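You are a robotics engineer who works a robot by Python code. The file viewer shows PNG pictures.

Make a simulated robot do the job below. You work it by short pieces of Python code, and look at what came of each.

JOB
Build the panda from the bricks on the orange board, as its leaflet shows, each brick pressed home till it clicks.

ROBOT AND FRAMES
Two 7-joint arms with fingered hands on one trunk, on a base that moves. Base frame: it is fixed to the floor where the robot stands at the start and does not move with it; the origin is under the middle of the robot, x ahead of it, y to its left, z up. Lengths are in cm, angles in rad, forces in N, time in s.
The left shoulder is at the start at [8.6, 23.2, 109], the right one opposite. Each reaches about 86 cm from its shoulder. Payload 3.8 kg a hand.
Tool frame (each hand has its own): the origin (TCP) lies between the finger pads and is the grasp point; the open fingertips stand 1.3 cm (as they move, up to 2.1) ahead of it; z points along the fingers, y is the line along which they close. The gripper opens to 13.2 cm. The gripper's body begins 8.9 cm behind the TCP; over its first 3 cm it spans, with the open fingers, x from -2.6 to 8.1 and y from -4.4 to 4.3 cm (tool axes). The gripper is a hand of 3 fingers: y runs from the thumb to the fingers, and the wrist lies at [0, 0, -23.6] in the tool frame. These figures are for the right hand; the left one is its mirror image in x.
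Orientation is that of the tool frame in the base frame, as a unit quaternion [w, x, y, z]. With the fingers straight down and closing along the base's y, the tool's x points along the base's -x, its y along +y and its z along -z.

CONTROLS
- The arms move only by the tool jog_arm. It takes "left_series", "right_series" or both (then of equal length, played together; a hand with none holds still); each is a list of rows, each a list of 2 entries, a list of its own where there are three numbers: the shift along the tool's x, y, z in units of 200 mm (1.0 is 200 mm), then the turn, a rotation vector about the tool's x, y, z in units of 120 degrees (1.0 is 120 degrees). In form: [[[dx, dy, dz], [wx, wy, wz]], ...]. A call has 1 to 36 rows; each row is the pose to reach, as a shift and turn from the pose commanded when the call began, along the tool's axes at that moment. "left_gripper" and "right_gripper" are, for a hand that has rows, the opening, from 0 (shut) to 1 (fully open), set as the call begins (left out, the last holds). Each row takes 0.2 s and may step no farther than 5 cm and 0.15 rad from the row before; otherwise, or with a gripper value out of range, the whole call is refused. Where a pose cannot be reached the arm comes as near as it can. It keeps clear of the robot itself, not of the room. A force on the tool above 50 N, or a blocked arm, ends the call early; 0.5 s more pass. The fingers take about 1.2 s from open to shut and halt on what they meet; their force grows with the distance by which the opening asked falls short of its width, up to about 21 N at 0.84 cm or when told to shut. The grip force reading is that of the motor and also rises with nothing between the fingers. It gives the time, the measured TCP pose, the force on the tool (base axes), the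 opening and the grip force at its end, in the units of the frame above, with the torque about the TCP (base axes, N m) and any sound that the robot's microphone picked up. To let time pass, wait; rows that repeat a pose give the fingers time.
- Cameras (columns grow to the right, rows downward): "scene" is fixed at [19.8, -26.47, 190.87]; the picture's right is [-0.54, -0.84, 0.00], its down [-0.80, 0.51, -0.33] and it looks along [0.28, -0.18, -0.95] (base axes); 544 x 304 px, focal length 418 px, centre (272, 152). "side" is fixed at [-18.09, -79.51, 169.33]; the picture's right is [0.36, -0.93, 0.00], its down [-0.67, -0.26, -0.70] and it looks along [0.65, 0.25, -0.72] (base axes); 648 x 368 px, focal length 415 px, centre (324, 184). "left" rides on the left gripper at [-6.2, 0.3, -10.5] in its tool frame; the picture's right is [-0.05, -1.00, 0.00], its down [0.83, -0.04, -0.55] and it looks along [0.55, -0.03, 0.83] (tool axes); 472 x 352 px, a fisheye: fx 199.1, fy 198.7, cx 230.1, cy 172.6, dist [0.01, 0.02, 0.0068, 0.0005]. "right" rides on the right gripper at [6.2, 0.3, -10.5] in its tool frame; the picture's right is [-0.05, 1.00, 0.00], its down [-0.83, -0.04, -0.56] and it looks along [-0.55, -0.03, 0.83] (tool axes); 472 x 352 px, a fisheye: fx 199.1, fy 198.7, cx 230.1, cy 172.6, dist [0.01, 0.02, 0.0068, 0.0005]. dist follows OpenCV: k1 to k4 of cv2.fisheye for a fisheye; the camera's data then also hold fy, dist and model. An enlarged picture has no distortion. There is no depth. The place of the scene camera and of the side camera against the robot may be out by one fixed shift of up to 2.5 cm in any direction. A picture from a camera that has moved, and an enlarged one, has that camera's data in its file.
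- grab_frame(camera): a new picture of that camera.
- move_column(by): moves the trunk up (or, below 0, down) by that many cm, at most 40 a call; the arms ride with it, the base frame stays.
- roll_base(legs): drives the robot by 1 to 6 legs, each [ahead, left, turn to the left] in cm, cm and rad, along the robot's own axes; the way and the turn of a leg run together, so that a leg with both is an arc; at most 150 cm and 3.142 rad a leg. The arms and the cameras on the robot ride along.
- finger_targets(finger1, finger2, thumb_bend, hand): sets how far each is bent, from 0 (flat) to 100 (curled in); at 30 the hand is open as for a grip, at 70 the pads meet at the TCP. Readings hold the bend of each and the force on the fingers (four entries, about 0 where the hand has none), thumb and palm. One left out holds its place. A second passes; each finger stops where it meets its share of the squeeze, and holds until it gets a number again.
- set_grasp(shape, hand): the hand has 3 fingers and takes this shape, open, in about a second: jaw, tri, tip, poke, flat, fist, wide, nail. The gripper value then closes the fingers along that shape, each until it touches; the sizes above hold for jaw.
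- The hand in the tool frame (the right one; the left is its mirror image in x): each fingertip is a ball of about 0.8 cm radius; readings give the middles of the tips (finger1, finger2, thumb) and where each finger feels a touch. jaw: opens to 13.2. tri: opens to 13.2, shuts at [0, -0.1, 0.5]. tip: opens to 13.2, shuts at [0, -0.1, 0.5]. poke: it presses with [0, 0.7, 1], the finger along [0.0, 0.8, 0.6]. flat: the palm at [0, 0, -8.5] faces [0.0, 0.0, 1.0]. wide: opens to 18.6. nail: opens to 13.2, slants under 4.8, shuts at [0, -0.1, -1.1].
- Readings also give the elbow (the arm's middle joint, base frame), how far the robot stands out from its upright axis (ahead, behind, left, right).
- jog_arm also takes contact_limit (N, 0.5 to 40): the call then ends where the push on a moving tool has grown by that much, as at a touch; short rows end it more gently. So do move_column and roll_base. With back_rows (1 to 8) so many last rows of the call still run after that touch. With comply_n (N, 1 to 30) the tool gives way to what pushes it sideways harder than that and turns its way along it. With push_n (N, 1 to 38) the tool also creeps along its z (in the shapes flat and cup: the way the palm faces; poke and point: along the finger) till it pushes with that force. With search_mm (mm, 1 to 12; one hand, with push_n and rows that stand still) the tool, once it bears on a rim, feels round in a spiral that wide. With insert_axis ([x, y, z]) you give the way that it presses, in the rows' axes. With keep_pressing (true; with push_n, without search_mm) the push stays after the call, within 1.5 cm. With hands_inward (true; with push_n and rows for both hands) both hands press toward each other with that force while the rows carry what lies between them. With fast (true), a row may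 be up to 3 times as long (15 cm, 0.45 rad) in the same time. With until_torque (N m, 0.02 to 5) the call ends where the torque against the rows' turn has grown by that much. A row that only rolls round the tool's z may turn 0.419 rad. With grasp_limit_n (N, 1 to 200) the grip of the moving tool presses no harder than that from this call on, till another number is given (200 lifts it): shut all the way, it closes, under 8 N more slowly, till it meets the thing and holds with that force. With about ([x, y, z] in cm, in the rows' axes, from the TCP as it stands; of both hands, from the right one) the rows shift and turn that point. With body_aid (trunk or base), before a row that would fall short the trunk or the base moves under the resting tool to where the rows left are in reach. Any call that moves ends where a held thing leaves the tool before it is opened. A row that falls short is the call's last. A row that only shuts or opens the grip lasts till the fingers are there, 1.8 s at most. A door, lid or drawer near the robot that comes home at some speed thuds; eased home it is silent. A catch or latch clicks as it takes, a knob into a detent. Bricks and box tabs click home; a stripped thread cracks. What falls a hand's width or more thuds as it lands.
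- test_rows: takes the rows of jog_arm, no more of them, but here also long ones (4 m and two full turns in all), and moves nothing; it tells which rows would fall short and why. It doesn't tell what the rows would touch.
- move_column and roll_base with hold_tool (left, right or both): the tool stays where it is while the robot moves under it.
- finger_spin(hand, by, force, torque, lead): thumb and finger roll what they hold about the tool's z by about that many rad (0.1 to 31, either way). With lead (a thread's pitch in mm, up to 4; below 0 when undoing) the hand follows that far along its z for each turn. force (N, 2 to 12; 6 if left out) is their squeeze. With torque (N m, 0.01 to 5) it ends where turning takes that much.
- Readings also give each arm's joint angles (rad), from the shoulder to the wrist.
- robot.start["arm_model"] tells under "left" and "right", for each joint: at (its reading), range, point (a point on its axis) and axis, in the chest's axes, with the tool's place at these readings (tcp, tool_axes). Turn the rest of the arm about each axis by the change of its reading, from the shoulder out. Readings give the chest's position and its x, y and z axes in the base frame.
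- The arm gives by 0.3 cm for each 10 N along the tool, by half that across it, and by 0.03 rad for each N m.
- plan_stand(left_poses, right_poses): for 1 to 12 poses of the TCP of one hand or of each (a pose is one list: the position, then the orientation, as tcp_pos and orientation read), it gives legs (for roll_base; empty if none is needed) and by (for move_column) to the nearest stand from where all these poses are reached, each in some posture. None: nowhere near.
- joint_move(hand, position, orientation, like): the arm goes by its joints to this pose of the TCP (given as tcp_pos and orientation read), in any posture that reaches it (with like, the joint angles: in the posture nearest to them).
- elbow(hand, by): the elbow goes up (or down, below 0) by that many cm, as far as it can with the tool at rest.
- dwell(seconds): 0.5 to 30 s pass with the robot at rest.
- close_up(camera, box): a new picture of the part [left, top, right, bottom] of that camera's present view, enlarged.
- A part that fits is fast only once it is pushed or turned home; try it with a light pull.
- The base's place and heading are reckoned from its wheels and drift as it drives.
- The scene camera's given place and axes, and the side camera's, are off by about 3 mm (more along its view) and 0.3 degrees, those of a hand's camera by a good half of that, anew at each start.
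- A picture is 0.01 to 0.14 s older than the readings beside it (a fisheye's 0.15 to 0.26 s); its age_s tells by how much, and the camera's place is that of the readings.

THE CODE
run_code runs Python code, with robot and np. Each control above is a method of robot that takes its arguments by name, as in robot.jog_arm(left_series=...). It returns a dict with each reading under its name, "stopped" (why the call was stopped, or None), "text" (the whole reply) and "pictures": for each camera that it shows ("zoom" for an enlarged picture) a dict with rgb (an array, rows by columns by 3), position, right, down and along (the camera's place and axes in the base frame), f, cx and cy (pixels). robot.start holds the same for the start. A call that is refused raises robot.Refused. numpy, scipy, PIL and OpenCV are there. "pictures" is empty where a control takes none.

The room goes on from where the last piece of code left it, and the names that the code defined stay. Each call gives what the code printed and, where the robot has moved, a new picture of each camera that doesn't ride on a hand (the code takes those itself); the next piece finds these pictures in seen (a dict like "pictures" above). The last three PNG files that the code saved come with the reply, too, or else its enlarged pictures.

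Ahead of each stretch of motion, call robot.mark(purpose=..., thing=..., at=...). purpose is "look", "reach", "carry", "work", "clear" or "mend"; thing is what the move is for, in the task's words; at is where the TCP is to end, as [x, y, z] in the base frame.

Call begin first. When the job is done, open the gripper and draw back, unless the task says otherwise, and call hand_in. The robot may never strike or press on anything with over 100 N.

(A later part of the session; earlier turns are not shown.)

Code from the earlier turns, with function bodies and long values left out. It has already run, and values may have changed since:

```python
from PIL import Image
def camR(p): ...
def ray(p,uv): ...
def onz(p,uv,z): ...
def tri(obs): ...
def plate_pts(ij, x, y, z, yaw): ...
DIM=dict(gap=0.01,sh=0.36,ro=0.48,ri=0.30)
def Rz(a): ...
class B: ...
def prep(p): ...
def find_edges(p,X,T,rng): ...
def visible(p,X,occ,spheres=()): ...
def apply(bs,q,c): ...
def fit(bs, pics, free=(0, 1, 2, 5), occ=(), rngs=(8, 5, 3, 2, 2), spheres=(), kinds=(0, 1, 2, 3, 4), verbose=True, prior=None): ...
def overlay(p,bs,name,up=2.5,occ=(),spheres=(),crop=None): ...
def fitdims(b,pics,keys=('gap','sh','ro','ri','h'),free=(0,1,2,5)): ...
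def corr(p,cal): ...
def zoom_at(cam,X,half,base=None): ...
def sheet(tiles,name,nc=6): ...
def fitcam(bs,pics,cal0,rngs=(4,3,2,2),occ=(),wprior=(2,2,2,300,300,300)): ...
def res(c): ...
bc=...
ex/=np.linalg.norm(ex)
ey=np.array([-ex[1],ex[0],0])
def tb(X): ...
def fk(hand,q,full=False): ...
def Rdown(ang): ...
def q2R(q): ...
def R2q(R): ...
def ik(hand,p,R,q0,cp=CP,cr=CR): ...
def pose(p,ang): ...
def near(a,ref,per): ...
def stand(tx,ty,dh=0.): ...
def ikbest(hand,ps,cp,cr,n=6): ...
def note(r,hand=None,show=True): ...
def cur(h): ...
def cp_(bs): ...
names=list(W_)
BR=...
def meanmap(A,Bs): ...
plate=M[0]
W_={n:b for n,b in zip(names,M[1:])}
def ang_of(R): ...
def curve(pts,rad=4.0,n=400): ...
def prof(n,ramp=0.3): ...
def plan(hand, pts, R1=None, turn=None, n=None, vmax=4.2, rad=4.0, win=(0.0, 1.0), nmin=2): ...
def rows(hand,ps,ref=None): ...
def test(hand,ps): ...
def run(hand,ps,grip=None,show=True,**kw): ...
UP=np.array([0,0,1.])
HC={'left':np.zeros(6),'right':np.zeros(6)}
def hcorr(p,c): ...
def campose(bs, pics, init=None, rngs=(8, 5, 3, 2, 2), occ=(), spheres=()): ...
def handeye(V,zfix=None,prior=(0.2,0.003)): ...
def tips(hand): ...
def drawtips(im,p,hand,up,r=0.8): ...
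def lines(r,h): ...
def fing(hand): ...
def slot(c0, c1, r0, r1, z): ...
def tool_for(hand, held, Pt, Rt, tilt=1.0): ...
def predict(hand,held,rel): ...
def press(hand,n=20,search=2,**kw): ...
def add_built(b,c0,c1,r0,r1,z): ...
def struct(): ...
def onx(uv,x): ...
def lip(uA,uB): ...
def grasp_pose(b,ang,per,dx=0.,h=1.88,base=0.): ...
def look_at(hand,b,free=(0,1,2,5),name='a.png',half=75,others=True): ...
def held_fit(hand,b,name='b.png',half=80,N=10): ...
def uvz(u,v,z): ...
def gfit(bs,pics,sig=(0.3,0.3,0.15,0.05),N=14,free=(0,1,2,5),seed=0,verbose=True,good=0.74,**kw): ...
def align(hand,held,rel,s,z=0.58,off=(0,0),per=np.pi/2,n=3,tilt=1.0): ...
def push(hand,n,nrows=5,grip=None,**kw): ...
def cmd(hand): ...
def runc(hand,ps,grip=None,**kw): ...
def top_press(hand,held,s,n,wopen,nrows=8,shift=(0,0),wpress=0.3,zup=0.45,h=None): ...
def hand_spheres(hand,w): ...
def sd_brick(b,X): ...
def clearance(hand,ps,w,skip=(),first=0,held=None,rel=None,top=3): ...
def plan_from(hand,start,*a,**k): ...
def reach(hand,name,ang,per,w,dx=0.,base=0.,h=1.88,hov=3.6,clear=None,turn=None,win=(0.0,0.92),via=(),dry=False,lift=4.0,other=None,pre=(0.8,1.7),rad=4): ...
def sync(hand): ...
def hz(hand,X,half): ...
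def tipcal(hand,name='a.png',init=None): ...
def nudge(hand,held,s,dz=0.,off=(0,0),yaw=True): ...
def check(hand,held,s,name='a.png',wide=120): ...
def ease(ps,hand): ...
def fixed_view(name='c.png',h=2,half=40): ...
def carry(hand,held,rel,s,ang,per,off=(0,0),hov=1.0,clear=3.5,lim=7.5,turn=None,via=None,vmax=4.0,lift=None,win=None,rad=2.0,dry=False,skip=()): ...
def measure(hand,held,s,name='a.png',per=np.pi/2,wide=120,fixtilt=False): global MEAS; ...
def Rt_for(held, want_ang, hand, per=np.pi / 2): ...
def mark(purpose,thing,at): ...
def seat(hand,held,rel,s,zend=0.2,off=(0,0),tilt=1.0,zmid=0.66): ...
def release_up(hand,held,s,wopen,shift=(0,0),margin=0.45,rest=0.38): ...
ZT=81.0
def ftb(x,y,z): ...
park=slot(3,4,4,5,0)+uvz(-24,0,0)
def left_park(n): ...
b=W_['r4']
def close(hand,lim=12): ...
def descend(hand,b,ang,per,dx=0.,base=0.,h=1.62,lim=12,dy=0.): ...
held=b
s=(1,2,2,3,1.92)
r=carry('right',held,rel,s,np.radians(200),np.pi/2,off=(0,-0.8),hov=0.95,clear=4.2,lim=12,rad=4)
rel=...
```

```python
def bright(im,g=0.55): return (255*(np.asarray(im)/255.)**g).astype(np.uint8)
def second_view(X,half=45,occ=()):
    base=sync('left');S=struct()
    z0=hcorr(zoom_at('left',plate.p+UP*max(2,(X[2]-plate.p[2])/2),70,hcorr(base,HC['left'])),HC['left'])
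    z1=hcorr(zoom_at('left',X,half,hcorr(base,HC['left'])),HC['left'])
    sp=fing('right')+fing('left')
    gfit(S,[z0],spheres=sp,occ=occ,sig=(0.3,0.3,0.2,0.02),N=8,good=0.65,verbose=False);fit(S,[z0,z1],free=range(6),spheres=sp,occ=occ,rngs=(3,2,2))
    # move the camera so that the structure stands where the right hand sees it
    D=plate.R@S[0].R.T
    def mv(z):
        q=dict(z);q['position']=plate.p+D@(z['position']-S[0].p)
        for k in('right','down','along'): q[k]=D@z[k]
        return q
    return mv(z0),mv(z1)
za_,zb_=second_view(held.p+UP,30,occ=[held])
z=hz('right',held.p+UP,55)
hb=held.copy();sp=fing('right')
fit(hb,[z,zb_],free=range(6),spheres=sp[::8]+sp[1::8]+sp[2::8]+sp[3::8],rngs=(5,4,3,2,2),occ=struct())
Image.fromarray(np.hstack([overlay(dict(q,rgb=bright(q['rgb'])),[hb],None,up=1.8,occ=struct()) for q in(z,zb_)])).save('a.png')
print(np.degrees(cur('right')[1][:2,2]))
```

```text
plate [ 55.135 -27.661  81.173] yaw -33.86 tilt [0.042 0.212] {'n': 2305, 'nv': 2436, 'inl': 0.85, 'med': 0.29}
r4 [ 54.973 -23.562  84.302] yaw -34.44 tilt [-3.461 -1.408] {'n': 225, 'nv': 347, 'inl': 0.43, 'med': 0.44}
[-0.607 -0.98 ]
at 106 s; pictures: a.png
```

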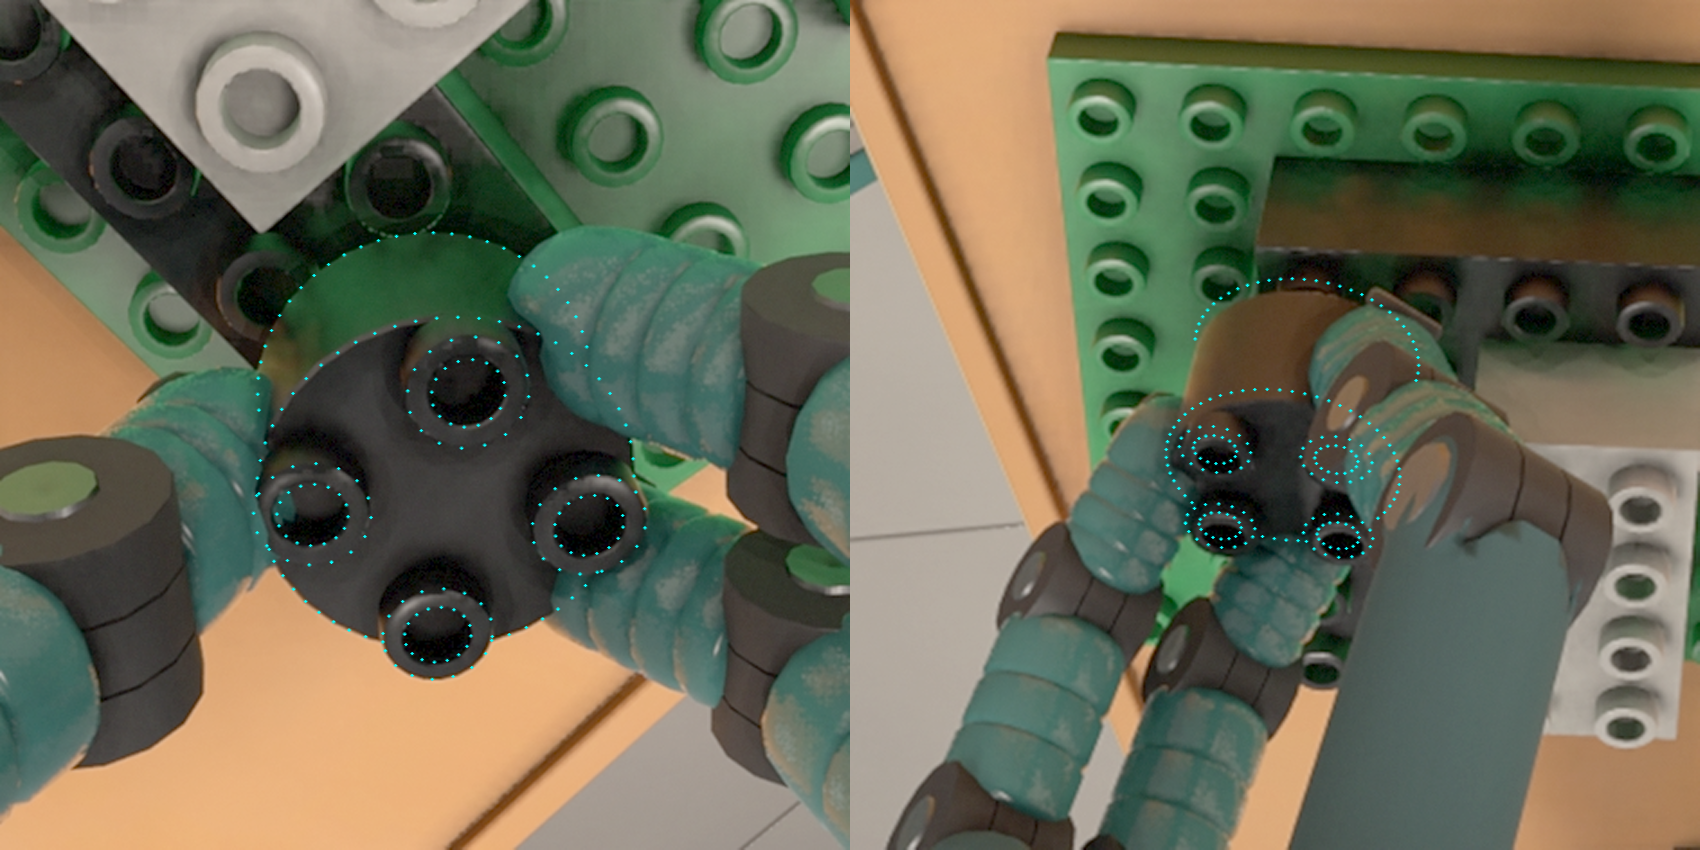

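```python
spm=sp[::8]+sp[1::8]+sp[2::8]+sp[3::8]+sp[4::8]
def off(b):
    d=(b.p-slot(*s))@plate.R;t=np.degrees(plate.R.T@b.R[:,2]);Rr=plate.R.T@b.R
    return 'u %.3f v %.3f z %.3f yaw %.2f tilt %.2f %.2f'%(-d[1],d[0],d[2],np.degrees(near(np.arctan2(Rr[1,0],Rr[0,0]),0,np.pi/2)),-t[1],t[0])
for k in(0,0.1,0.2,0.3):
    hb=held.copy();dv=z['position']-hb.p;hb.p=hb.p+dv/np.linalg.norm(dv)*k
    o=fit(hb,[z,zb_],free=range(6),spheres=spm,rngs=(4,3,2,2),occ=struct(),verbose=False);print(k,off(hb),o)
    if k==0.2: hk=hb
hb=held.copy();o=fit(hb,[z],free=range(6),spheres=spm,rngs=(4,3,2,2),kinds=(3,4),verbose=False);print('studs only',off(hb),o)
fitdims(hk,[z,zb_],keys=('gap',),free=range(6))
Image.fromarray(np.hstack([overlay(dict(q,rgb=bright(q['rgb'])),[hk],None,up=1.8,occ=struct()) for q in(z,zb_)])).save('a.png')
```

```text
0 u -0.234 v -0.786 z 0.764 yaw -0.74 tilt 3.05 -2.10 {'n': 223, 'nv': 344, 'inl': 0.43023255813953487, 'med': 0.43699987922698075}
0.1 u -0.168 v -0.733 z 0.887 yaw -0.44 tilt 2.67 -1.81 {'n': 282, 'nv': 353, 'inl': 0.5779036827195467, 'med': 0.3359435633013975}
0.2 u -0.168 v -0.734 z 0.887 yaw -0.43 tilt 2.68 -1.79 {'n': 282, 'nv': 353, 'inl': 0.5779036827195467, 'med': 0.33800397975746654}
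0.3 u -0.167 v -0.730 z 0.887 yaw -0.42 tilt 2.64 -1.86 {'n': 279, 'nv': 353, 'inl': 0.5864022662889519, 'med': 0.31220609683554973}
studs only u -0.173 v -0.702 z 0.927 yaw -0.51 tilt 2.93 -2.13 {'n': 114, 'nv': 128, 'inl': 0.546875, 'med': 0.48463014608394017}
[ 54.995 -23.625  84.427] -34.29895860550933 {'gap': 0.04, 'sh': 0.43, 'ro': 0.47, 'ri': 0.285, 'h': 1.92} 0.5111740294634739
at 106 s; pictures: a.png
```

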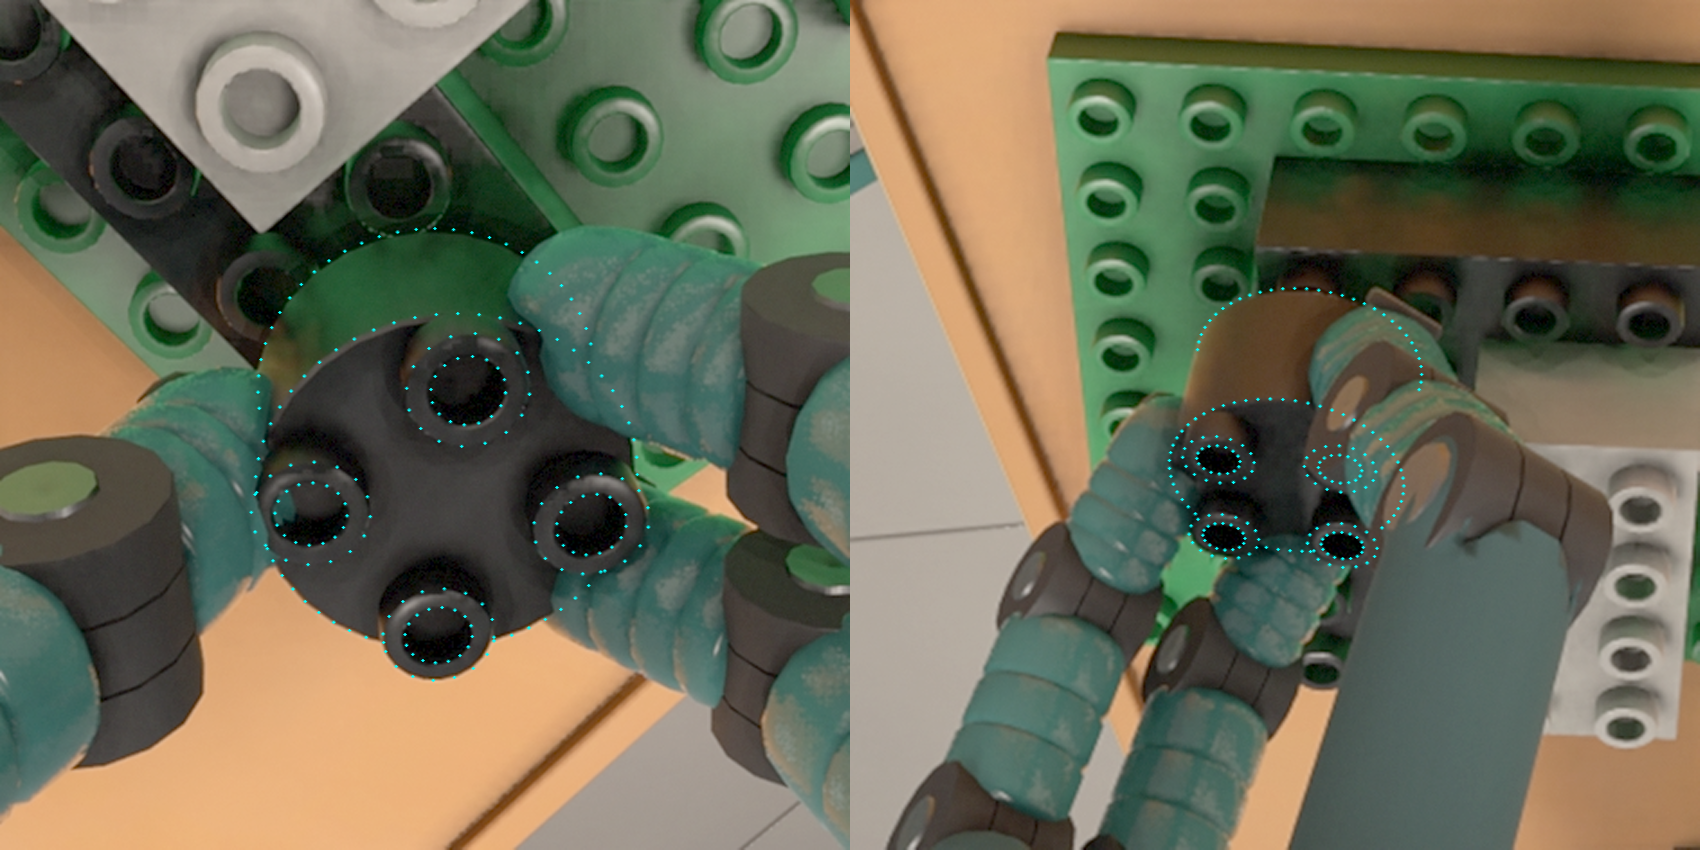

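```python
_samples=B.samples
def samples(s,step=0.15,dim=None,h=None):
    if s.round and dim is None: dim=dict(DIM,gap=0.047)
    return _samples(s,step,dim,h)
B.samples=samples
held.p=hk.p;held.R=hk.R
fit(held,[z,zb_],free=range(6),spheres=spm,rngs=(3,2,2),occ=struct());print(off(held))
p,R=cur('right');rel=(R.T@(held.p-p),R.T@held.R)
seat('right',held,rel,s,off=(0,-0.015))
rel=measure('right',held,s)
```

```text
r4 [ 55.002 -23.629  84.434] yaw -34.26 tilt [-3.417 -1.489] {'n': 287, 'nv': 347, 'inl': 0.6, 'med': 0.4}
u -0.194 v -0.724 z 0.897 yaw -0.56 tilt 3.09 -2.03
seated: F [0.2, -0.4, 4.6] w 1.33 ff [8.2, 9.7, 0.1, 0.0, 14.1, 0.0] t 107.5 None heard None
r4 [ 55.327 -24.251  83.835] yaw -33.40 tilt [ 0.076 -0.571] {'n': 149, 'nv': 179, 'inl': 0.63, 'med': 0.43}
plate [ 54.914 -27.855  81.052] yaw -33.46 tilt [-0.    -0.008] {'n': 2809, 'nv': 2966, 'inl': 0.79, 'med': 0.29}
   offset u -0.034 v -0.042 z 0.263  dyaw 0.06  tilt u 0.43 v 0.37
   in tool [0.013 0.222 1.616] tips z [1.25 1.07 1.09]
at 108 s; pictures: scene, side, a.png
```

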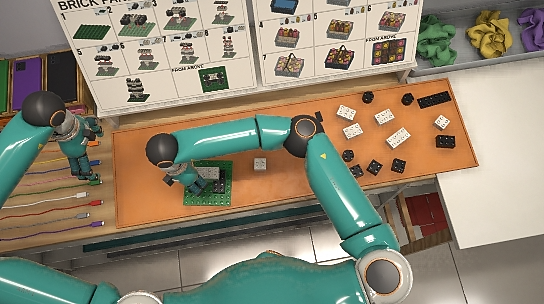

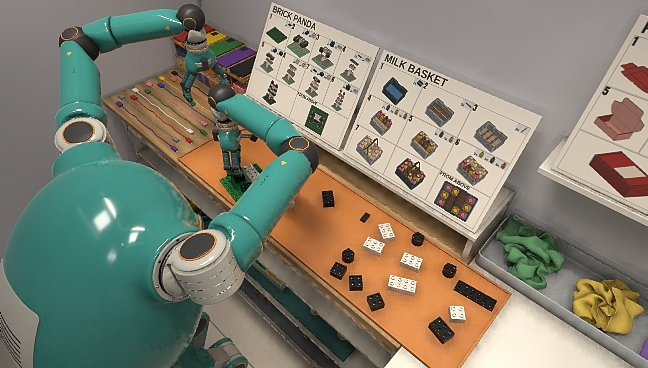

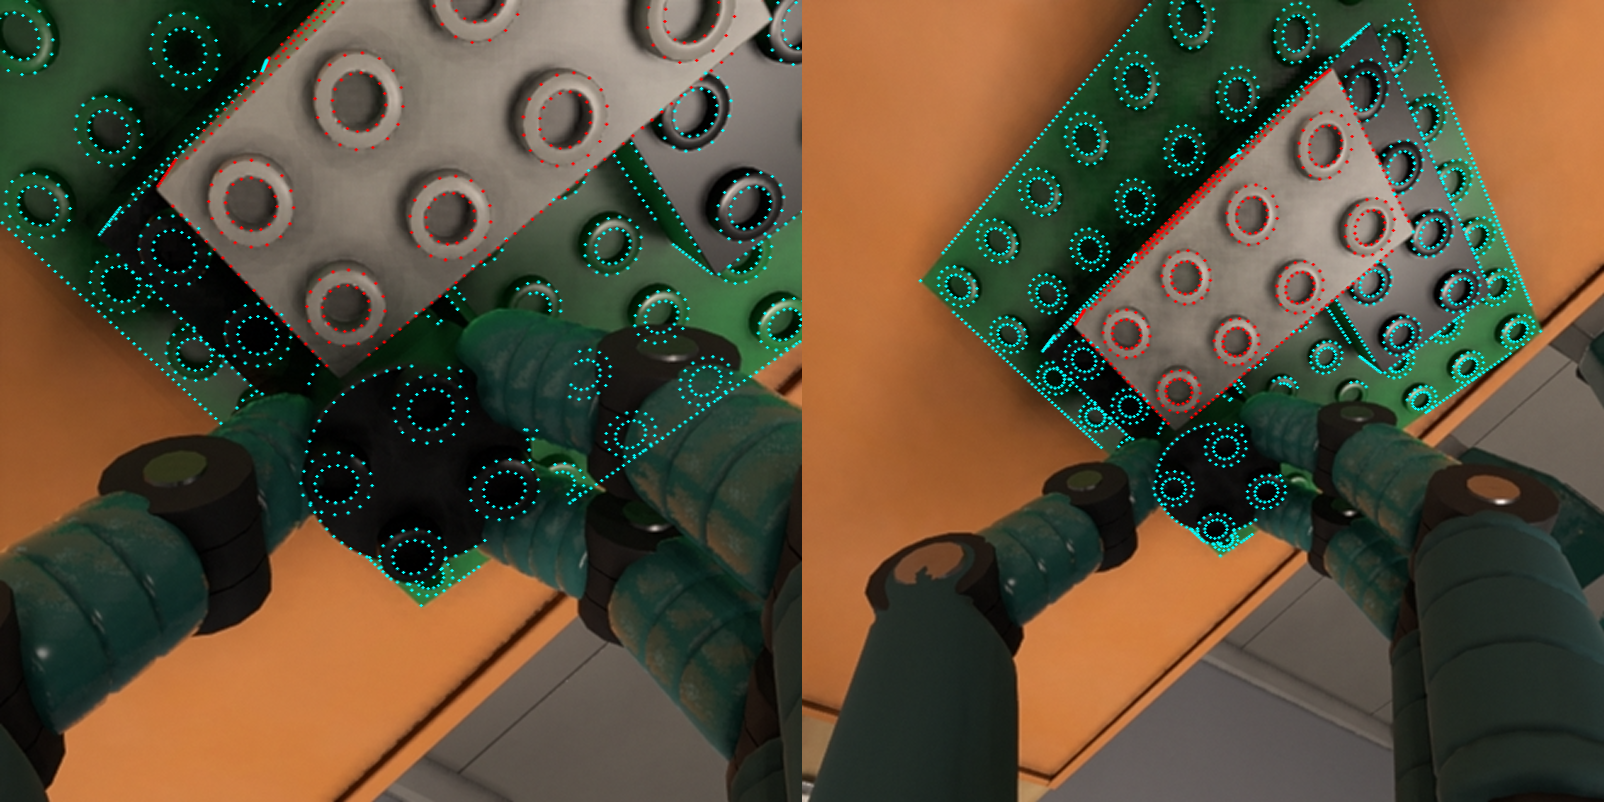

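```python
r=push('right',14,5,grip=0,grasp_limit_n=18,insert_axis=(cur('right')[1].T@-UP).tolist())
held.p=slot(*s)+UP*0.05
rel=measure('right',held,s)
```

```text
pushed: moved [ 0.212 -0.039 -0.267] F [-0.1, -1.7, 11.7] mean [-0.07, -0.6, 9.03] T [-0.02, 0.07, 0.04] w 1.46 g 17.7 ff [12.1, 12.9, 0.0, 0.1, 20.5, 0.0] t 108.7 | stopped: None | heard: None
r4 [ 55.503 -24.295  83.622] yaw -33.57 tilt [-1.524 -1.249] {'n': 154, 'nv': 183, 'inl': 0.66, 'med': 0.37}
plate [ 55.068 -27.877  81.089] yaw -33.50 tilt [-0.102  0.054] {'n': 2672, 'nv': 2846, 'inl': 0.79, 'med': 0.29}
   offset u -0.027 v -0.009 z 0.015  dyaw -0.06  tilt u 1.87 v -0.47
   in tool [0.034 0.229 1.509] tips z [1.1  1.   0.89]
at 109 s; pictures: scene, side, a.png
```

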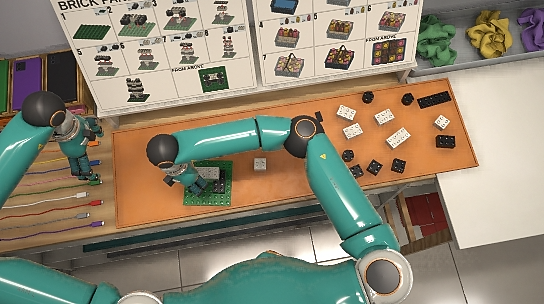

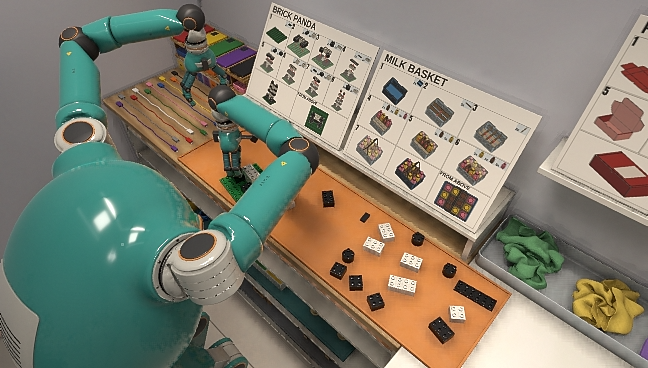

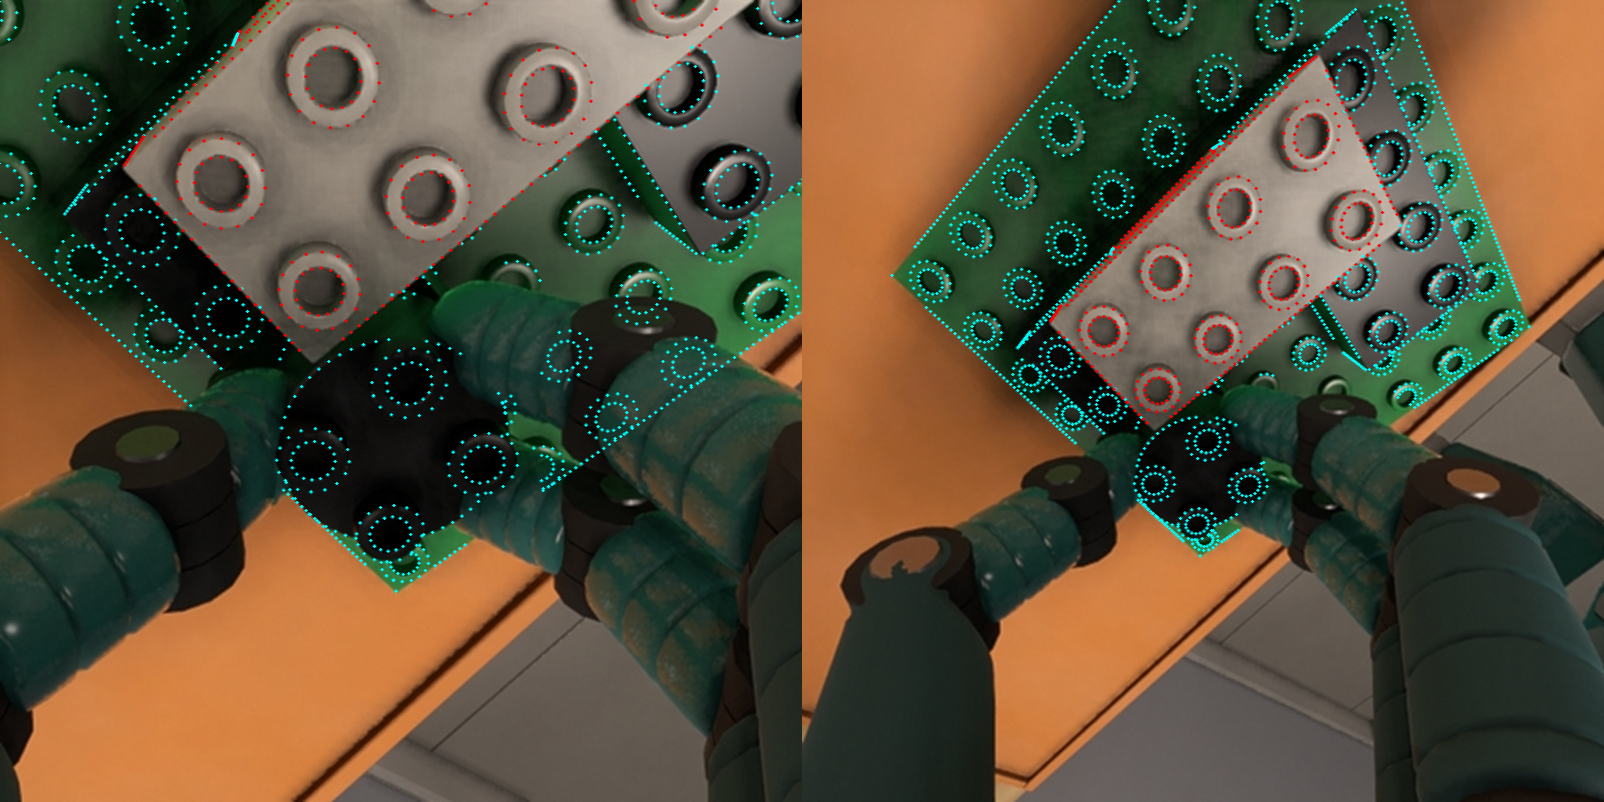

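```python
r=push('right',19,4,grip=0,grasp_limit_n=21,insert_axis=(cur('right')[1].T@-UP).tolist())
rel=measure('right',held,s)
```

```text
pushed: moved [ 0.12  -0.083 -0.166] F [0.6, -1.9, 20.0] mean [-0.36, -1.09, 16.77] T [-0.07, 0.17, 0.03] w 1.54 g 21.1 ff [14.5, 15.1, 0.1, 0.1, 24.7, 0.0] t 109.7 | stopped: None | heard: click
r4 [ 55.51  -24.237  83.571] yaw -33.48 tilt [-0.372 -0.287] {'n': 152, 'nv': 183, 'inl': 0.67, 'med': 0.37}
plate [ 55.09  -27.834  81.112] yaw -33.45 tilt [0.016 0.06 ] {'n': 2679, 'nv': 2835, 'inl': 0.79, 'med': 0.3}
   offset u -0.030 v -0.031 z -0.057  dyaw -0.03  tilt u 0.50 v -0.13
   in tool [0.016 0.264 1.464] tips z [1.01 1.16 0.88]
at 110 s; pictures: scene, side, a.png
```

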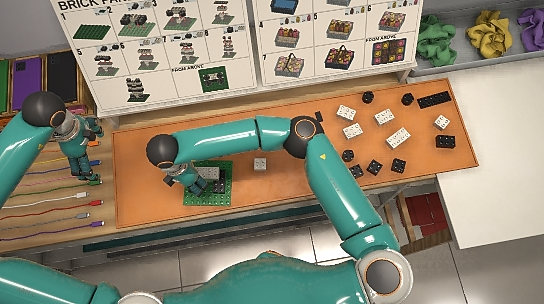

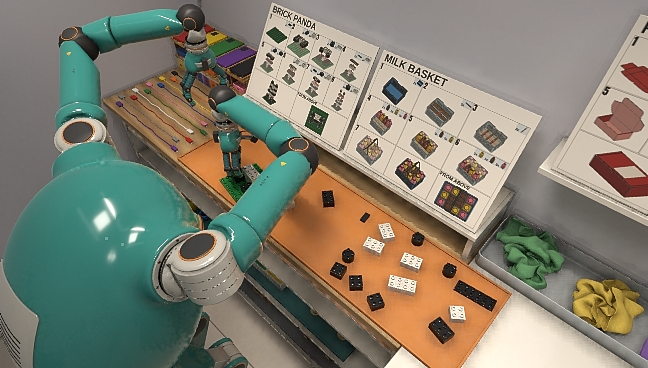

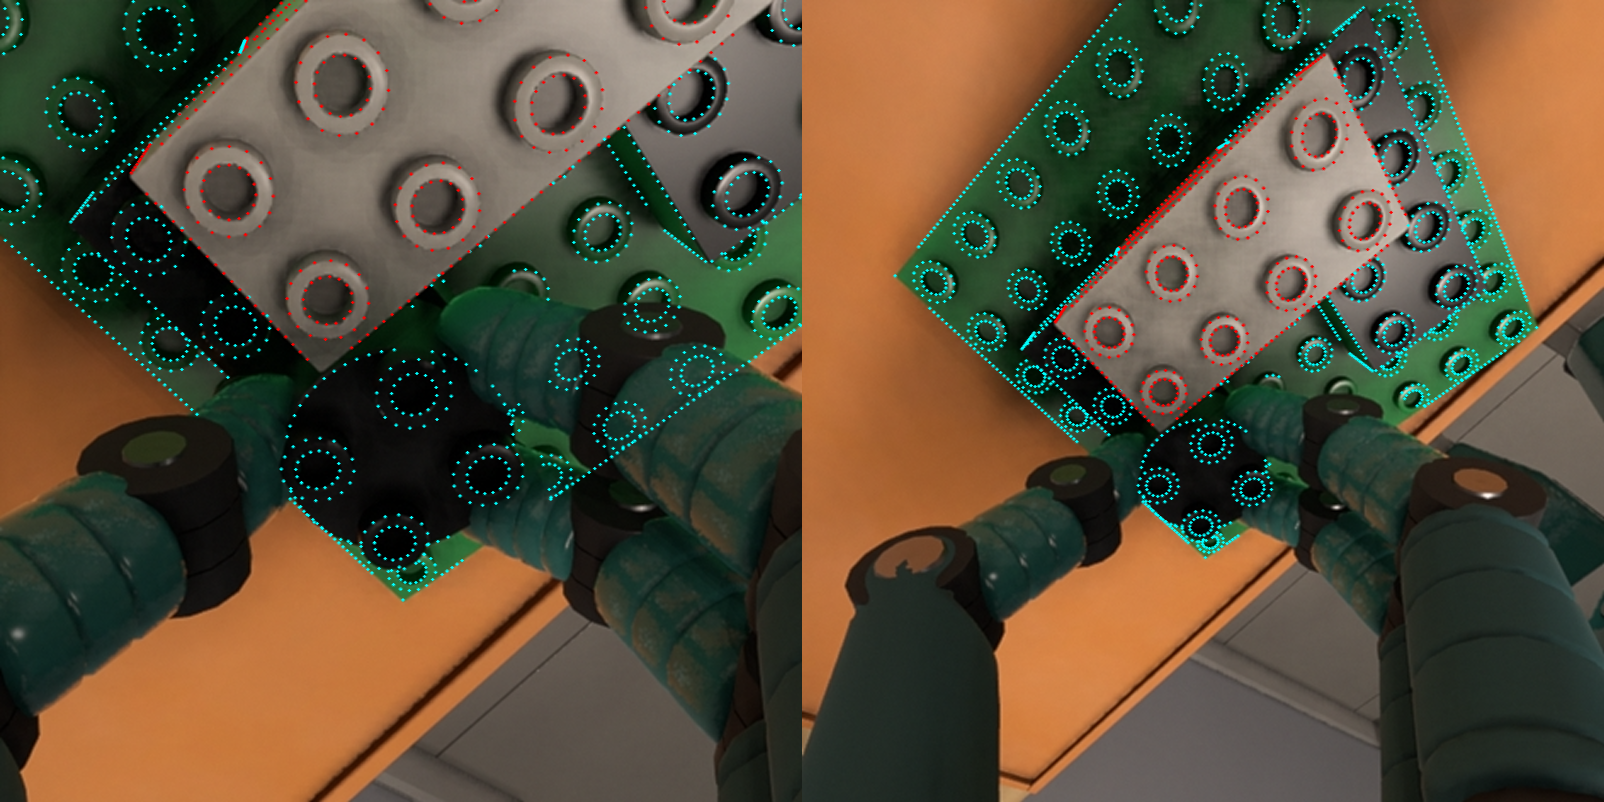

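```python
add_built(held,*s);del W_['r4'];plate.R=Rz(plate.yaw);plate.p[2]=81.03
OFFPRE=(-0.15,0.05,1.0,2.3)
reach('right','r1',np.radians(241),np.pi/2,4.5,pre=OFFPRE,lift=5.0,h=1.75,clear=6.0,win=(0.05,0.92))
b=W_['r1'];look_at('right',b);fixed_view()
```

```text
21 rows, heading -118.6; every row is in reach
 way [('built:r4', (0.46, 2, 18)), ('built:k24b', (1.22, 2, 0)), ('built:w24a', (1.5, 2, 18))]  at grasp [('k22a', (0.78, 0, 9)), ('k22b', (1.05, 0, 12)), ('w23b', (3.42, 0, 18))]
reached: p [40.54, -64.0, 86.1] want [ 40.738 -63.969  86.35 ] w 4.62 q [1.59, 1.611, -1.054, 2.218, -1.456, 1.482, -0.442] t 114.0 None None
r1 [ 40.719 -64.185  80.93 ] yaw -118.68 tilt [0. 0.] {'n': 196, 'nv': 200, 'inl': 0.8, 'med': 0.41}
   moved from map [-0.043 -0.26  -0.07 ] -0.07
at 114 s; pictures: scene, side, a.png, c.png
```

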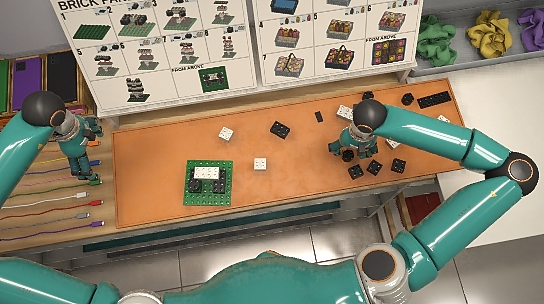

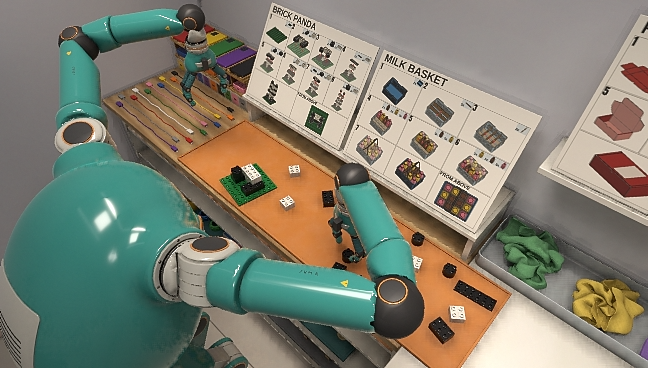

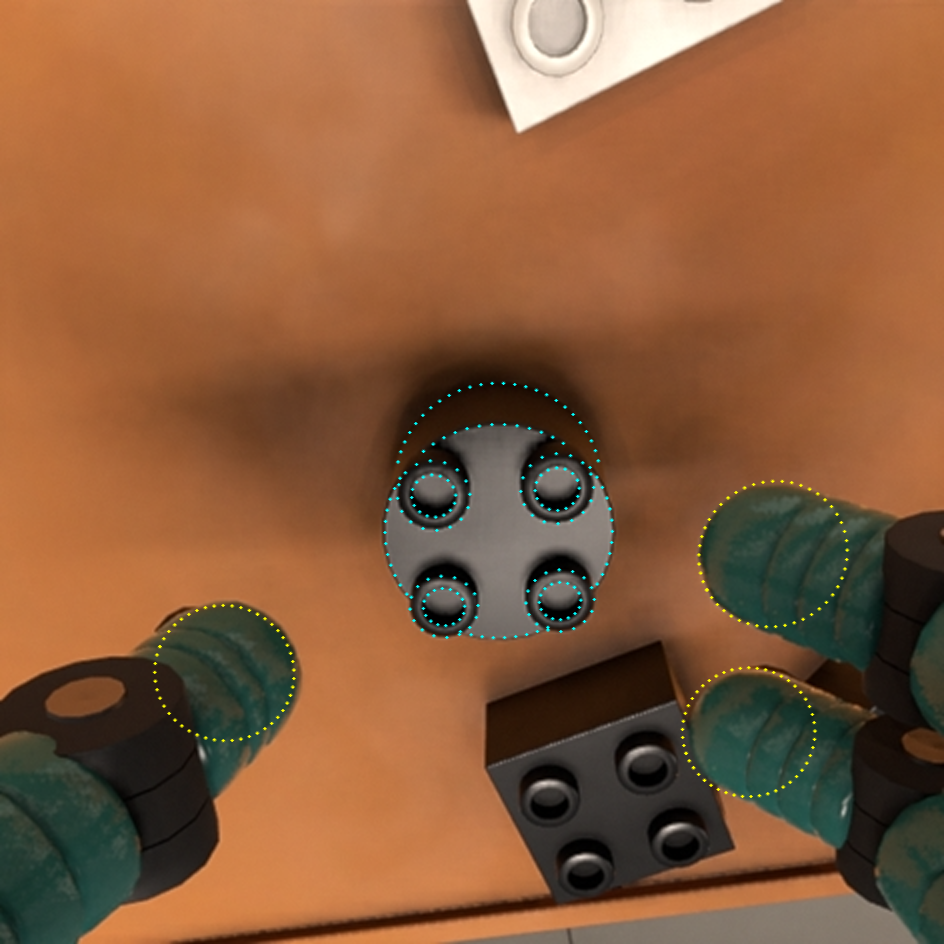

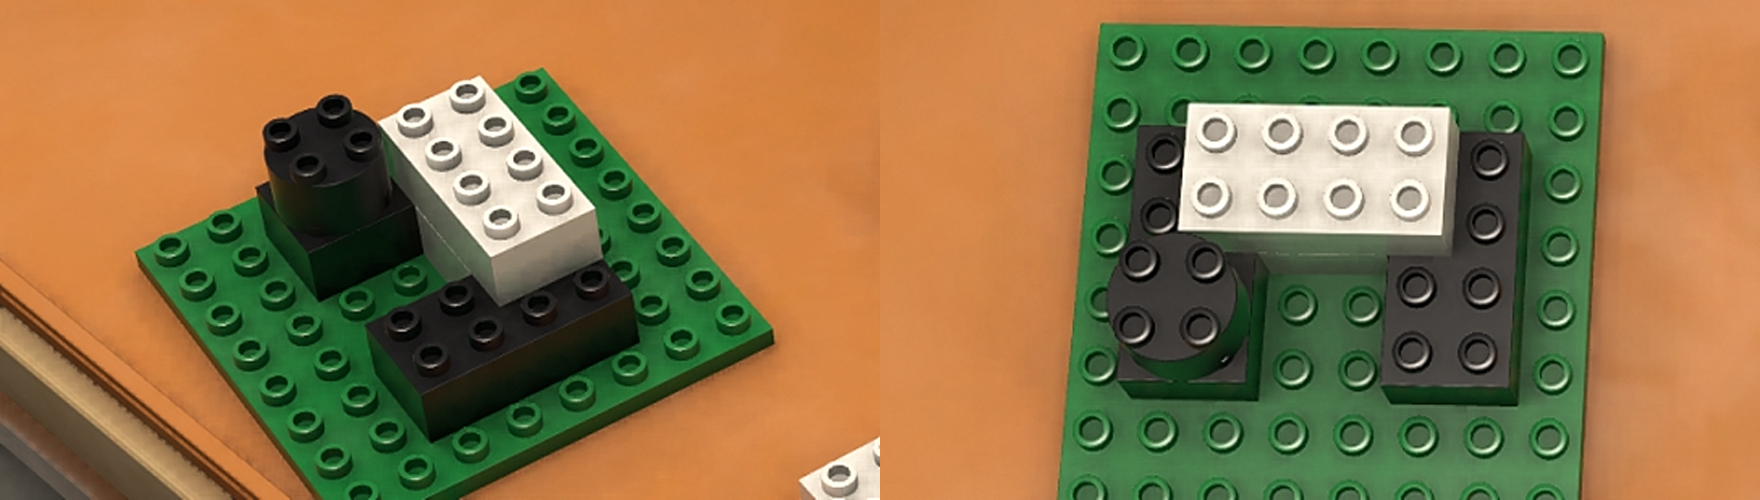

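```python
rel=descend('right',b,np.radians(241),np.pi/2,dy=-0.2,h=1.75)
held=b;s=(5,6,2,3,1.92)
if rel is not None:
    r=carry('right',held,rel,s,np.radians(236),np.pi/2,off=(0.1,-0.6),hov=1.0,clear=3.6,lim=12,rad=4)
    if r and r['right_width']>0.8: rel=measure('right',held,s)
```

```text
down: p [41.03, -64.07, 82.7] want [ 40.791 -64.054  82.68 ] F [0.2, -0.4, 0.5] None None
closed: p [41.06, -64.07, 82.75] F [1.6, -2.0, 3.4] w 1.37 g 10.4 ff [0.1, 0.0, 0.0, 0.0, 0.0, 0.0] t 117.4 None None
r1 [ 40.662 -64.138  80.945] yaw -120.59 tilt [-0.257 -0.098] {'n': 171, 'nv': 175, 'inl': 0.63, 'med': 0.39}
   in tool [-0.114  0.203  1.797] tips in brick [[1.04, 1.38, 1.23], [1.72, -1.02, 1.21], [-2.13, 0.03, 1.29]]
17 rows to heading -121.3 [('built:k24a', (0.57, 15, 42)), ('built:w24a', (0.6, 16, 44)), ('built:w22a', (1.17, 15, 39)), ('k22a', (1.26, 1, 55))]
carried: p [51.96, -29.4, 86.5] want [ 51.644 -29.256  86.347] F [-0.3, -0.9, -0.2] w 1.27 g 9.0 ff [2.9, 7.3, 0.1, 0.1, 9.4, 0.1] q [1.981, 0.473, -1.222, 1.805, -1.574, 1.646, 0.346] t 120.9 None None
r1 [ 51.425 -29.359  84.924] yaw -120.67 tilt [-2.413 -0.928] {'n': 120, 'nv': 162, 'inl': 0.48, 'med': 0.49}
plate [ 55.163 -27.844  81.044] yaw -33.43 tilt [0.059 0.034] {'n': 2680, 'nv': 2888, 'inl': 0.73, 'med': 0.33}
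   offset u 0.127 v -0.687 z 1.356  dyaw 2.77  tilt u 2.16 v -1.53
   in tool [-0.442  0.226  1.565] tips z [1.13 1.   1.  ]
at 121 s; pictures: scene, side, b.png, a.png
```

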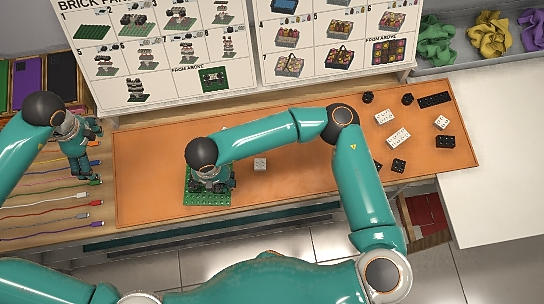

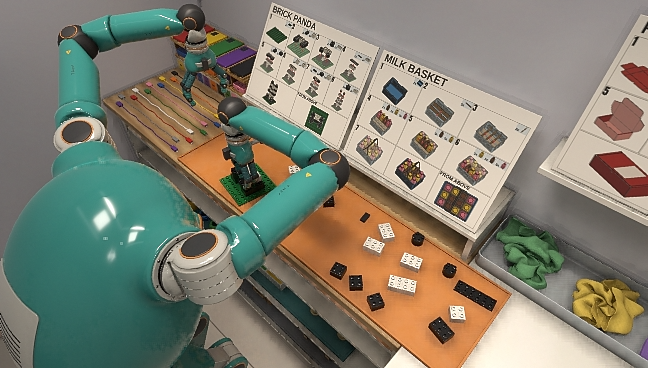

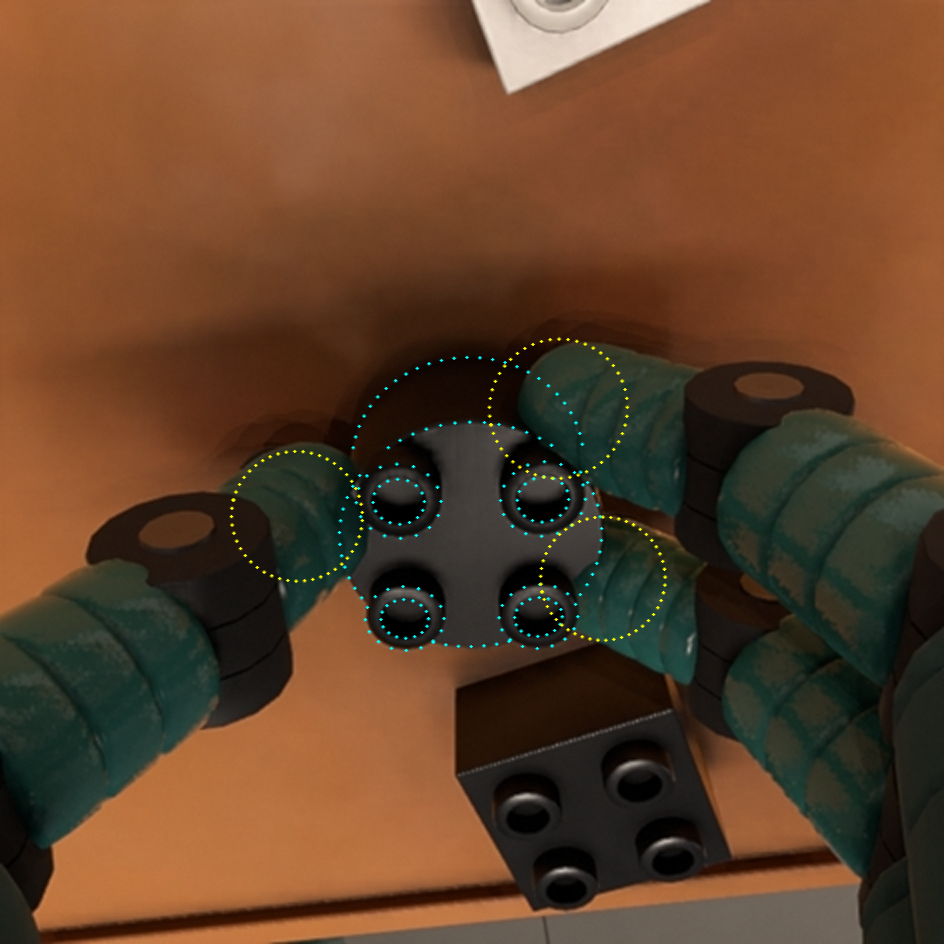

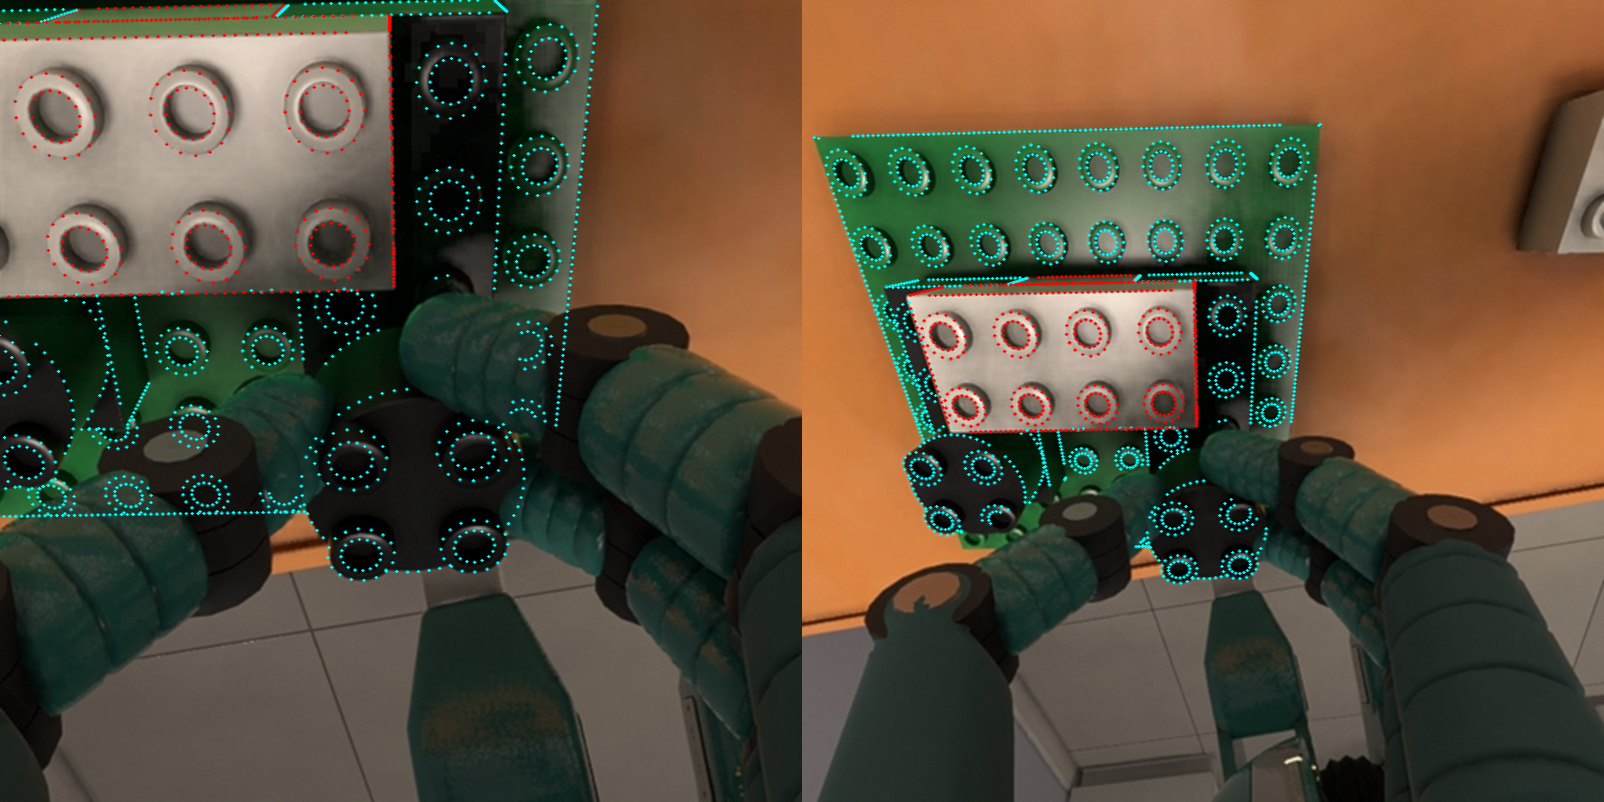

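```python
def stereo(held,s,name='a.png',N=24,half=30):
    za_,zb_=second_view(held.p+UP,half,occ=[held]);z=hz('right',held.p+UP,55);sp=fing('right');S=struct()
    spm=sp[::8]+sp[1::8]+sp[2::8]+sp[3::8]+sp[4::8]
    rs=np.random.RandomState(1);res=[]
    for k in range(N):
        hb=held.copy()
        if k: apply([hb],rs.randn(6)*[0.12,0.12,0.15,0.04,0.04,0.04],hb.p+UP*hb.h)
        try: o=fit(hb,[z,zb_],free=range(6),spheres=spm,rngs=(8,5,4,3,2),occ=S,verbose=False)
        except ValueError: continue
        res.append((o['inl'],hb))
    res.sort(key=lambda t:-t[0])
    for i,hb in res[:3]: print(round(i,2),off(hb))
    held.p=res[0][1].p;held.R=res[0][1].R
    Image.fromarray(np.hstack([overlay(dict(q,rgb=bright(q['rgb'])),[held],None,up=1.8,occ=S) for q in(z,zb_)])).save(name)
    p,R=cur('right');rel=(R.T@(held.p-p),R.T@held.R);print('   in tool',rel[0],'tips',((tips('right')-held.p)@held.R).round(2).tolist());return rel
rel=stereo(held,s)
```

```text
plate [ 55.106 -27.688  81.2  ] yaw -33.64 tilt [0.016 0.2  ] {'n': 3446, 'nv': 3613, 'inl': 0.82, 'med': 0.32}
0.52 u 0.117 v -0.631 z 1.368 yaw 1.44 tilt 3.22 -5.51
0.52 u 0.117 v -0.631 z 1.368 yaw 1.41 tilt 3.23 -5.53
0.51 u 0.117 v -0.631 z 1.368 yaw 1.44 tilt 3.22 -5.52
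   in tool [-0.385  0.218  1.552] tips [[0.58, 1.72, 1.01], [1.73, -0.67, 1.07], [-1.72, 0.5, 0.93]]
at 121 s; pictures: a.png
```

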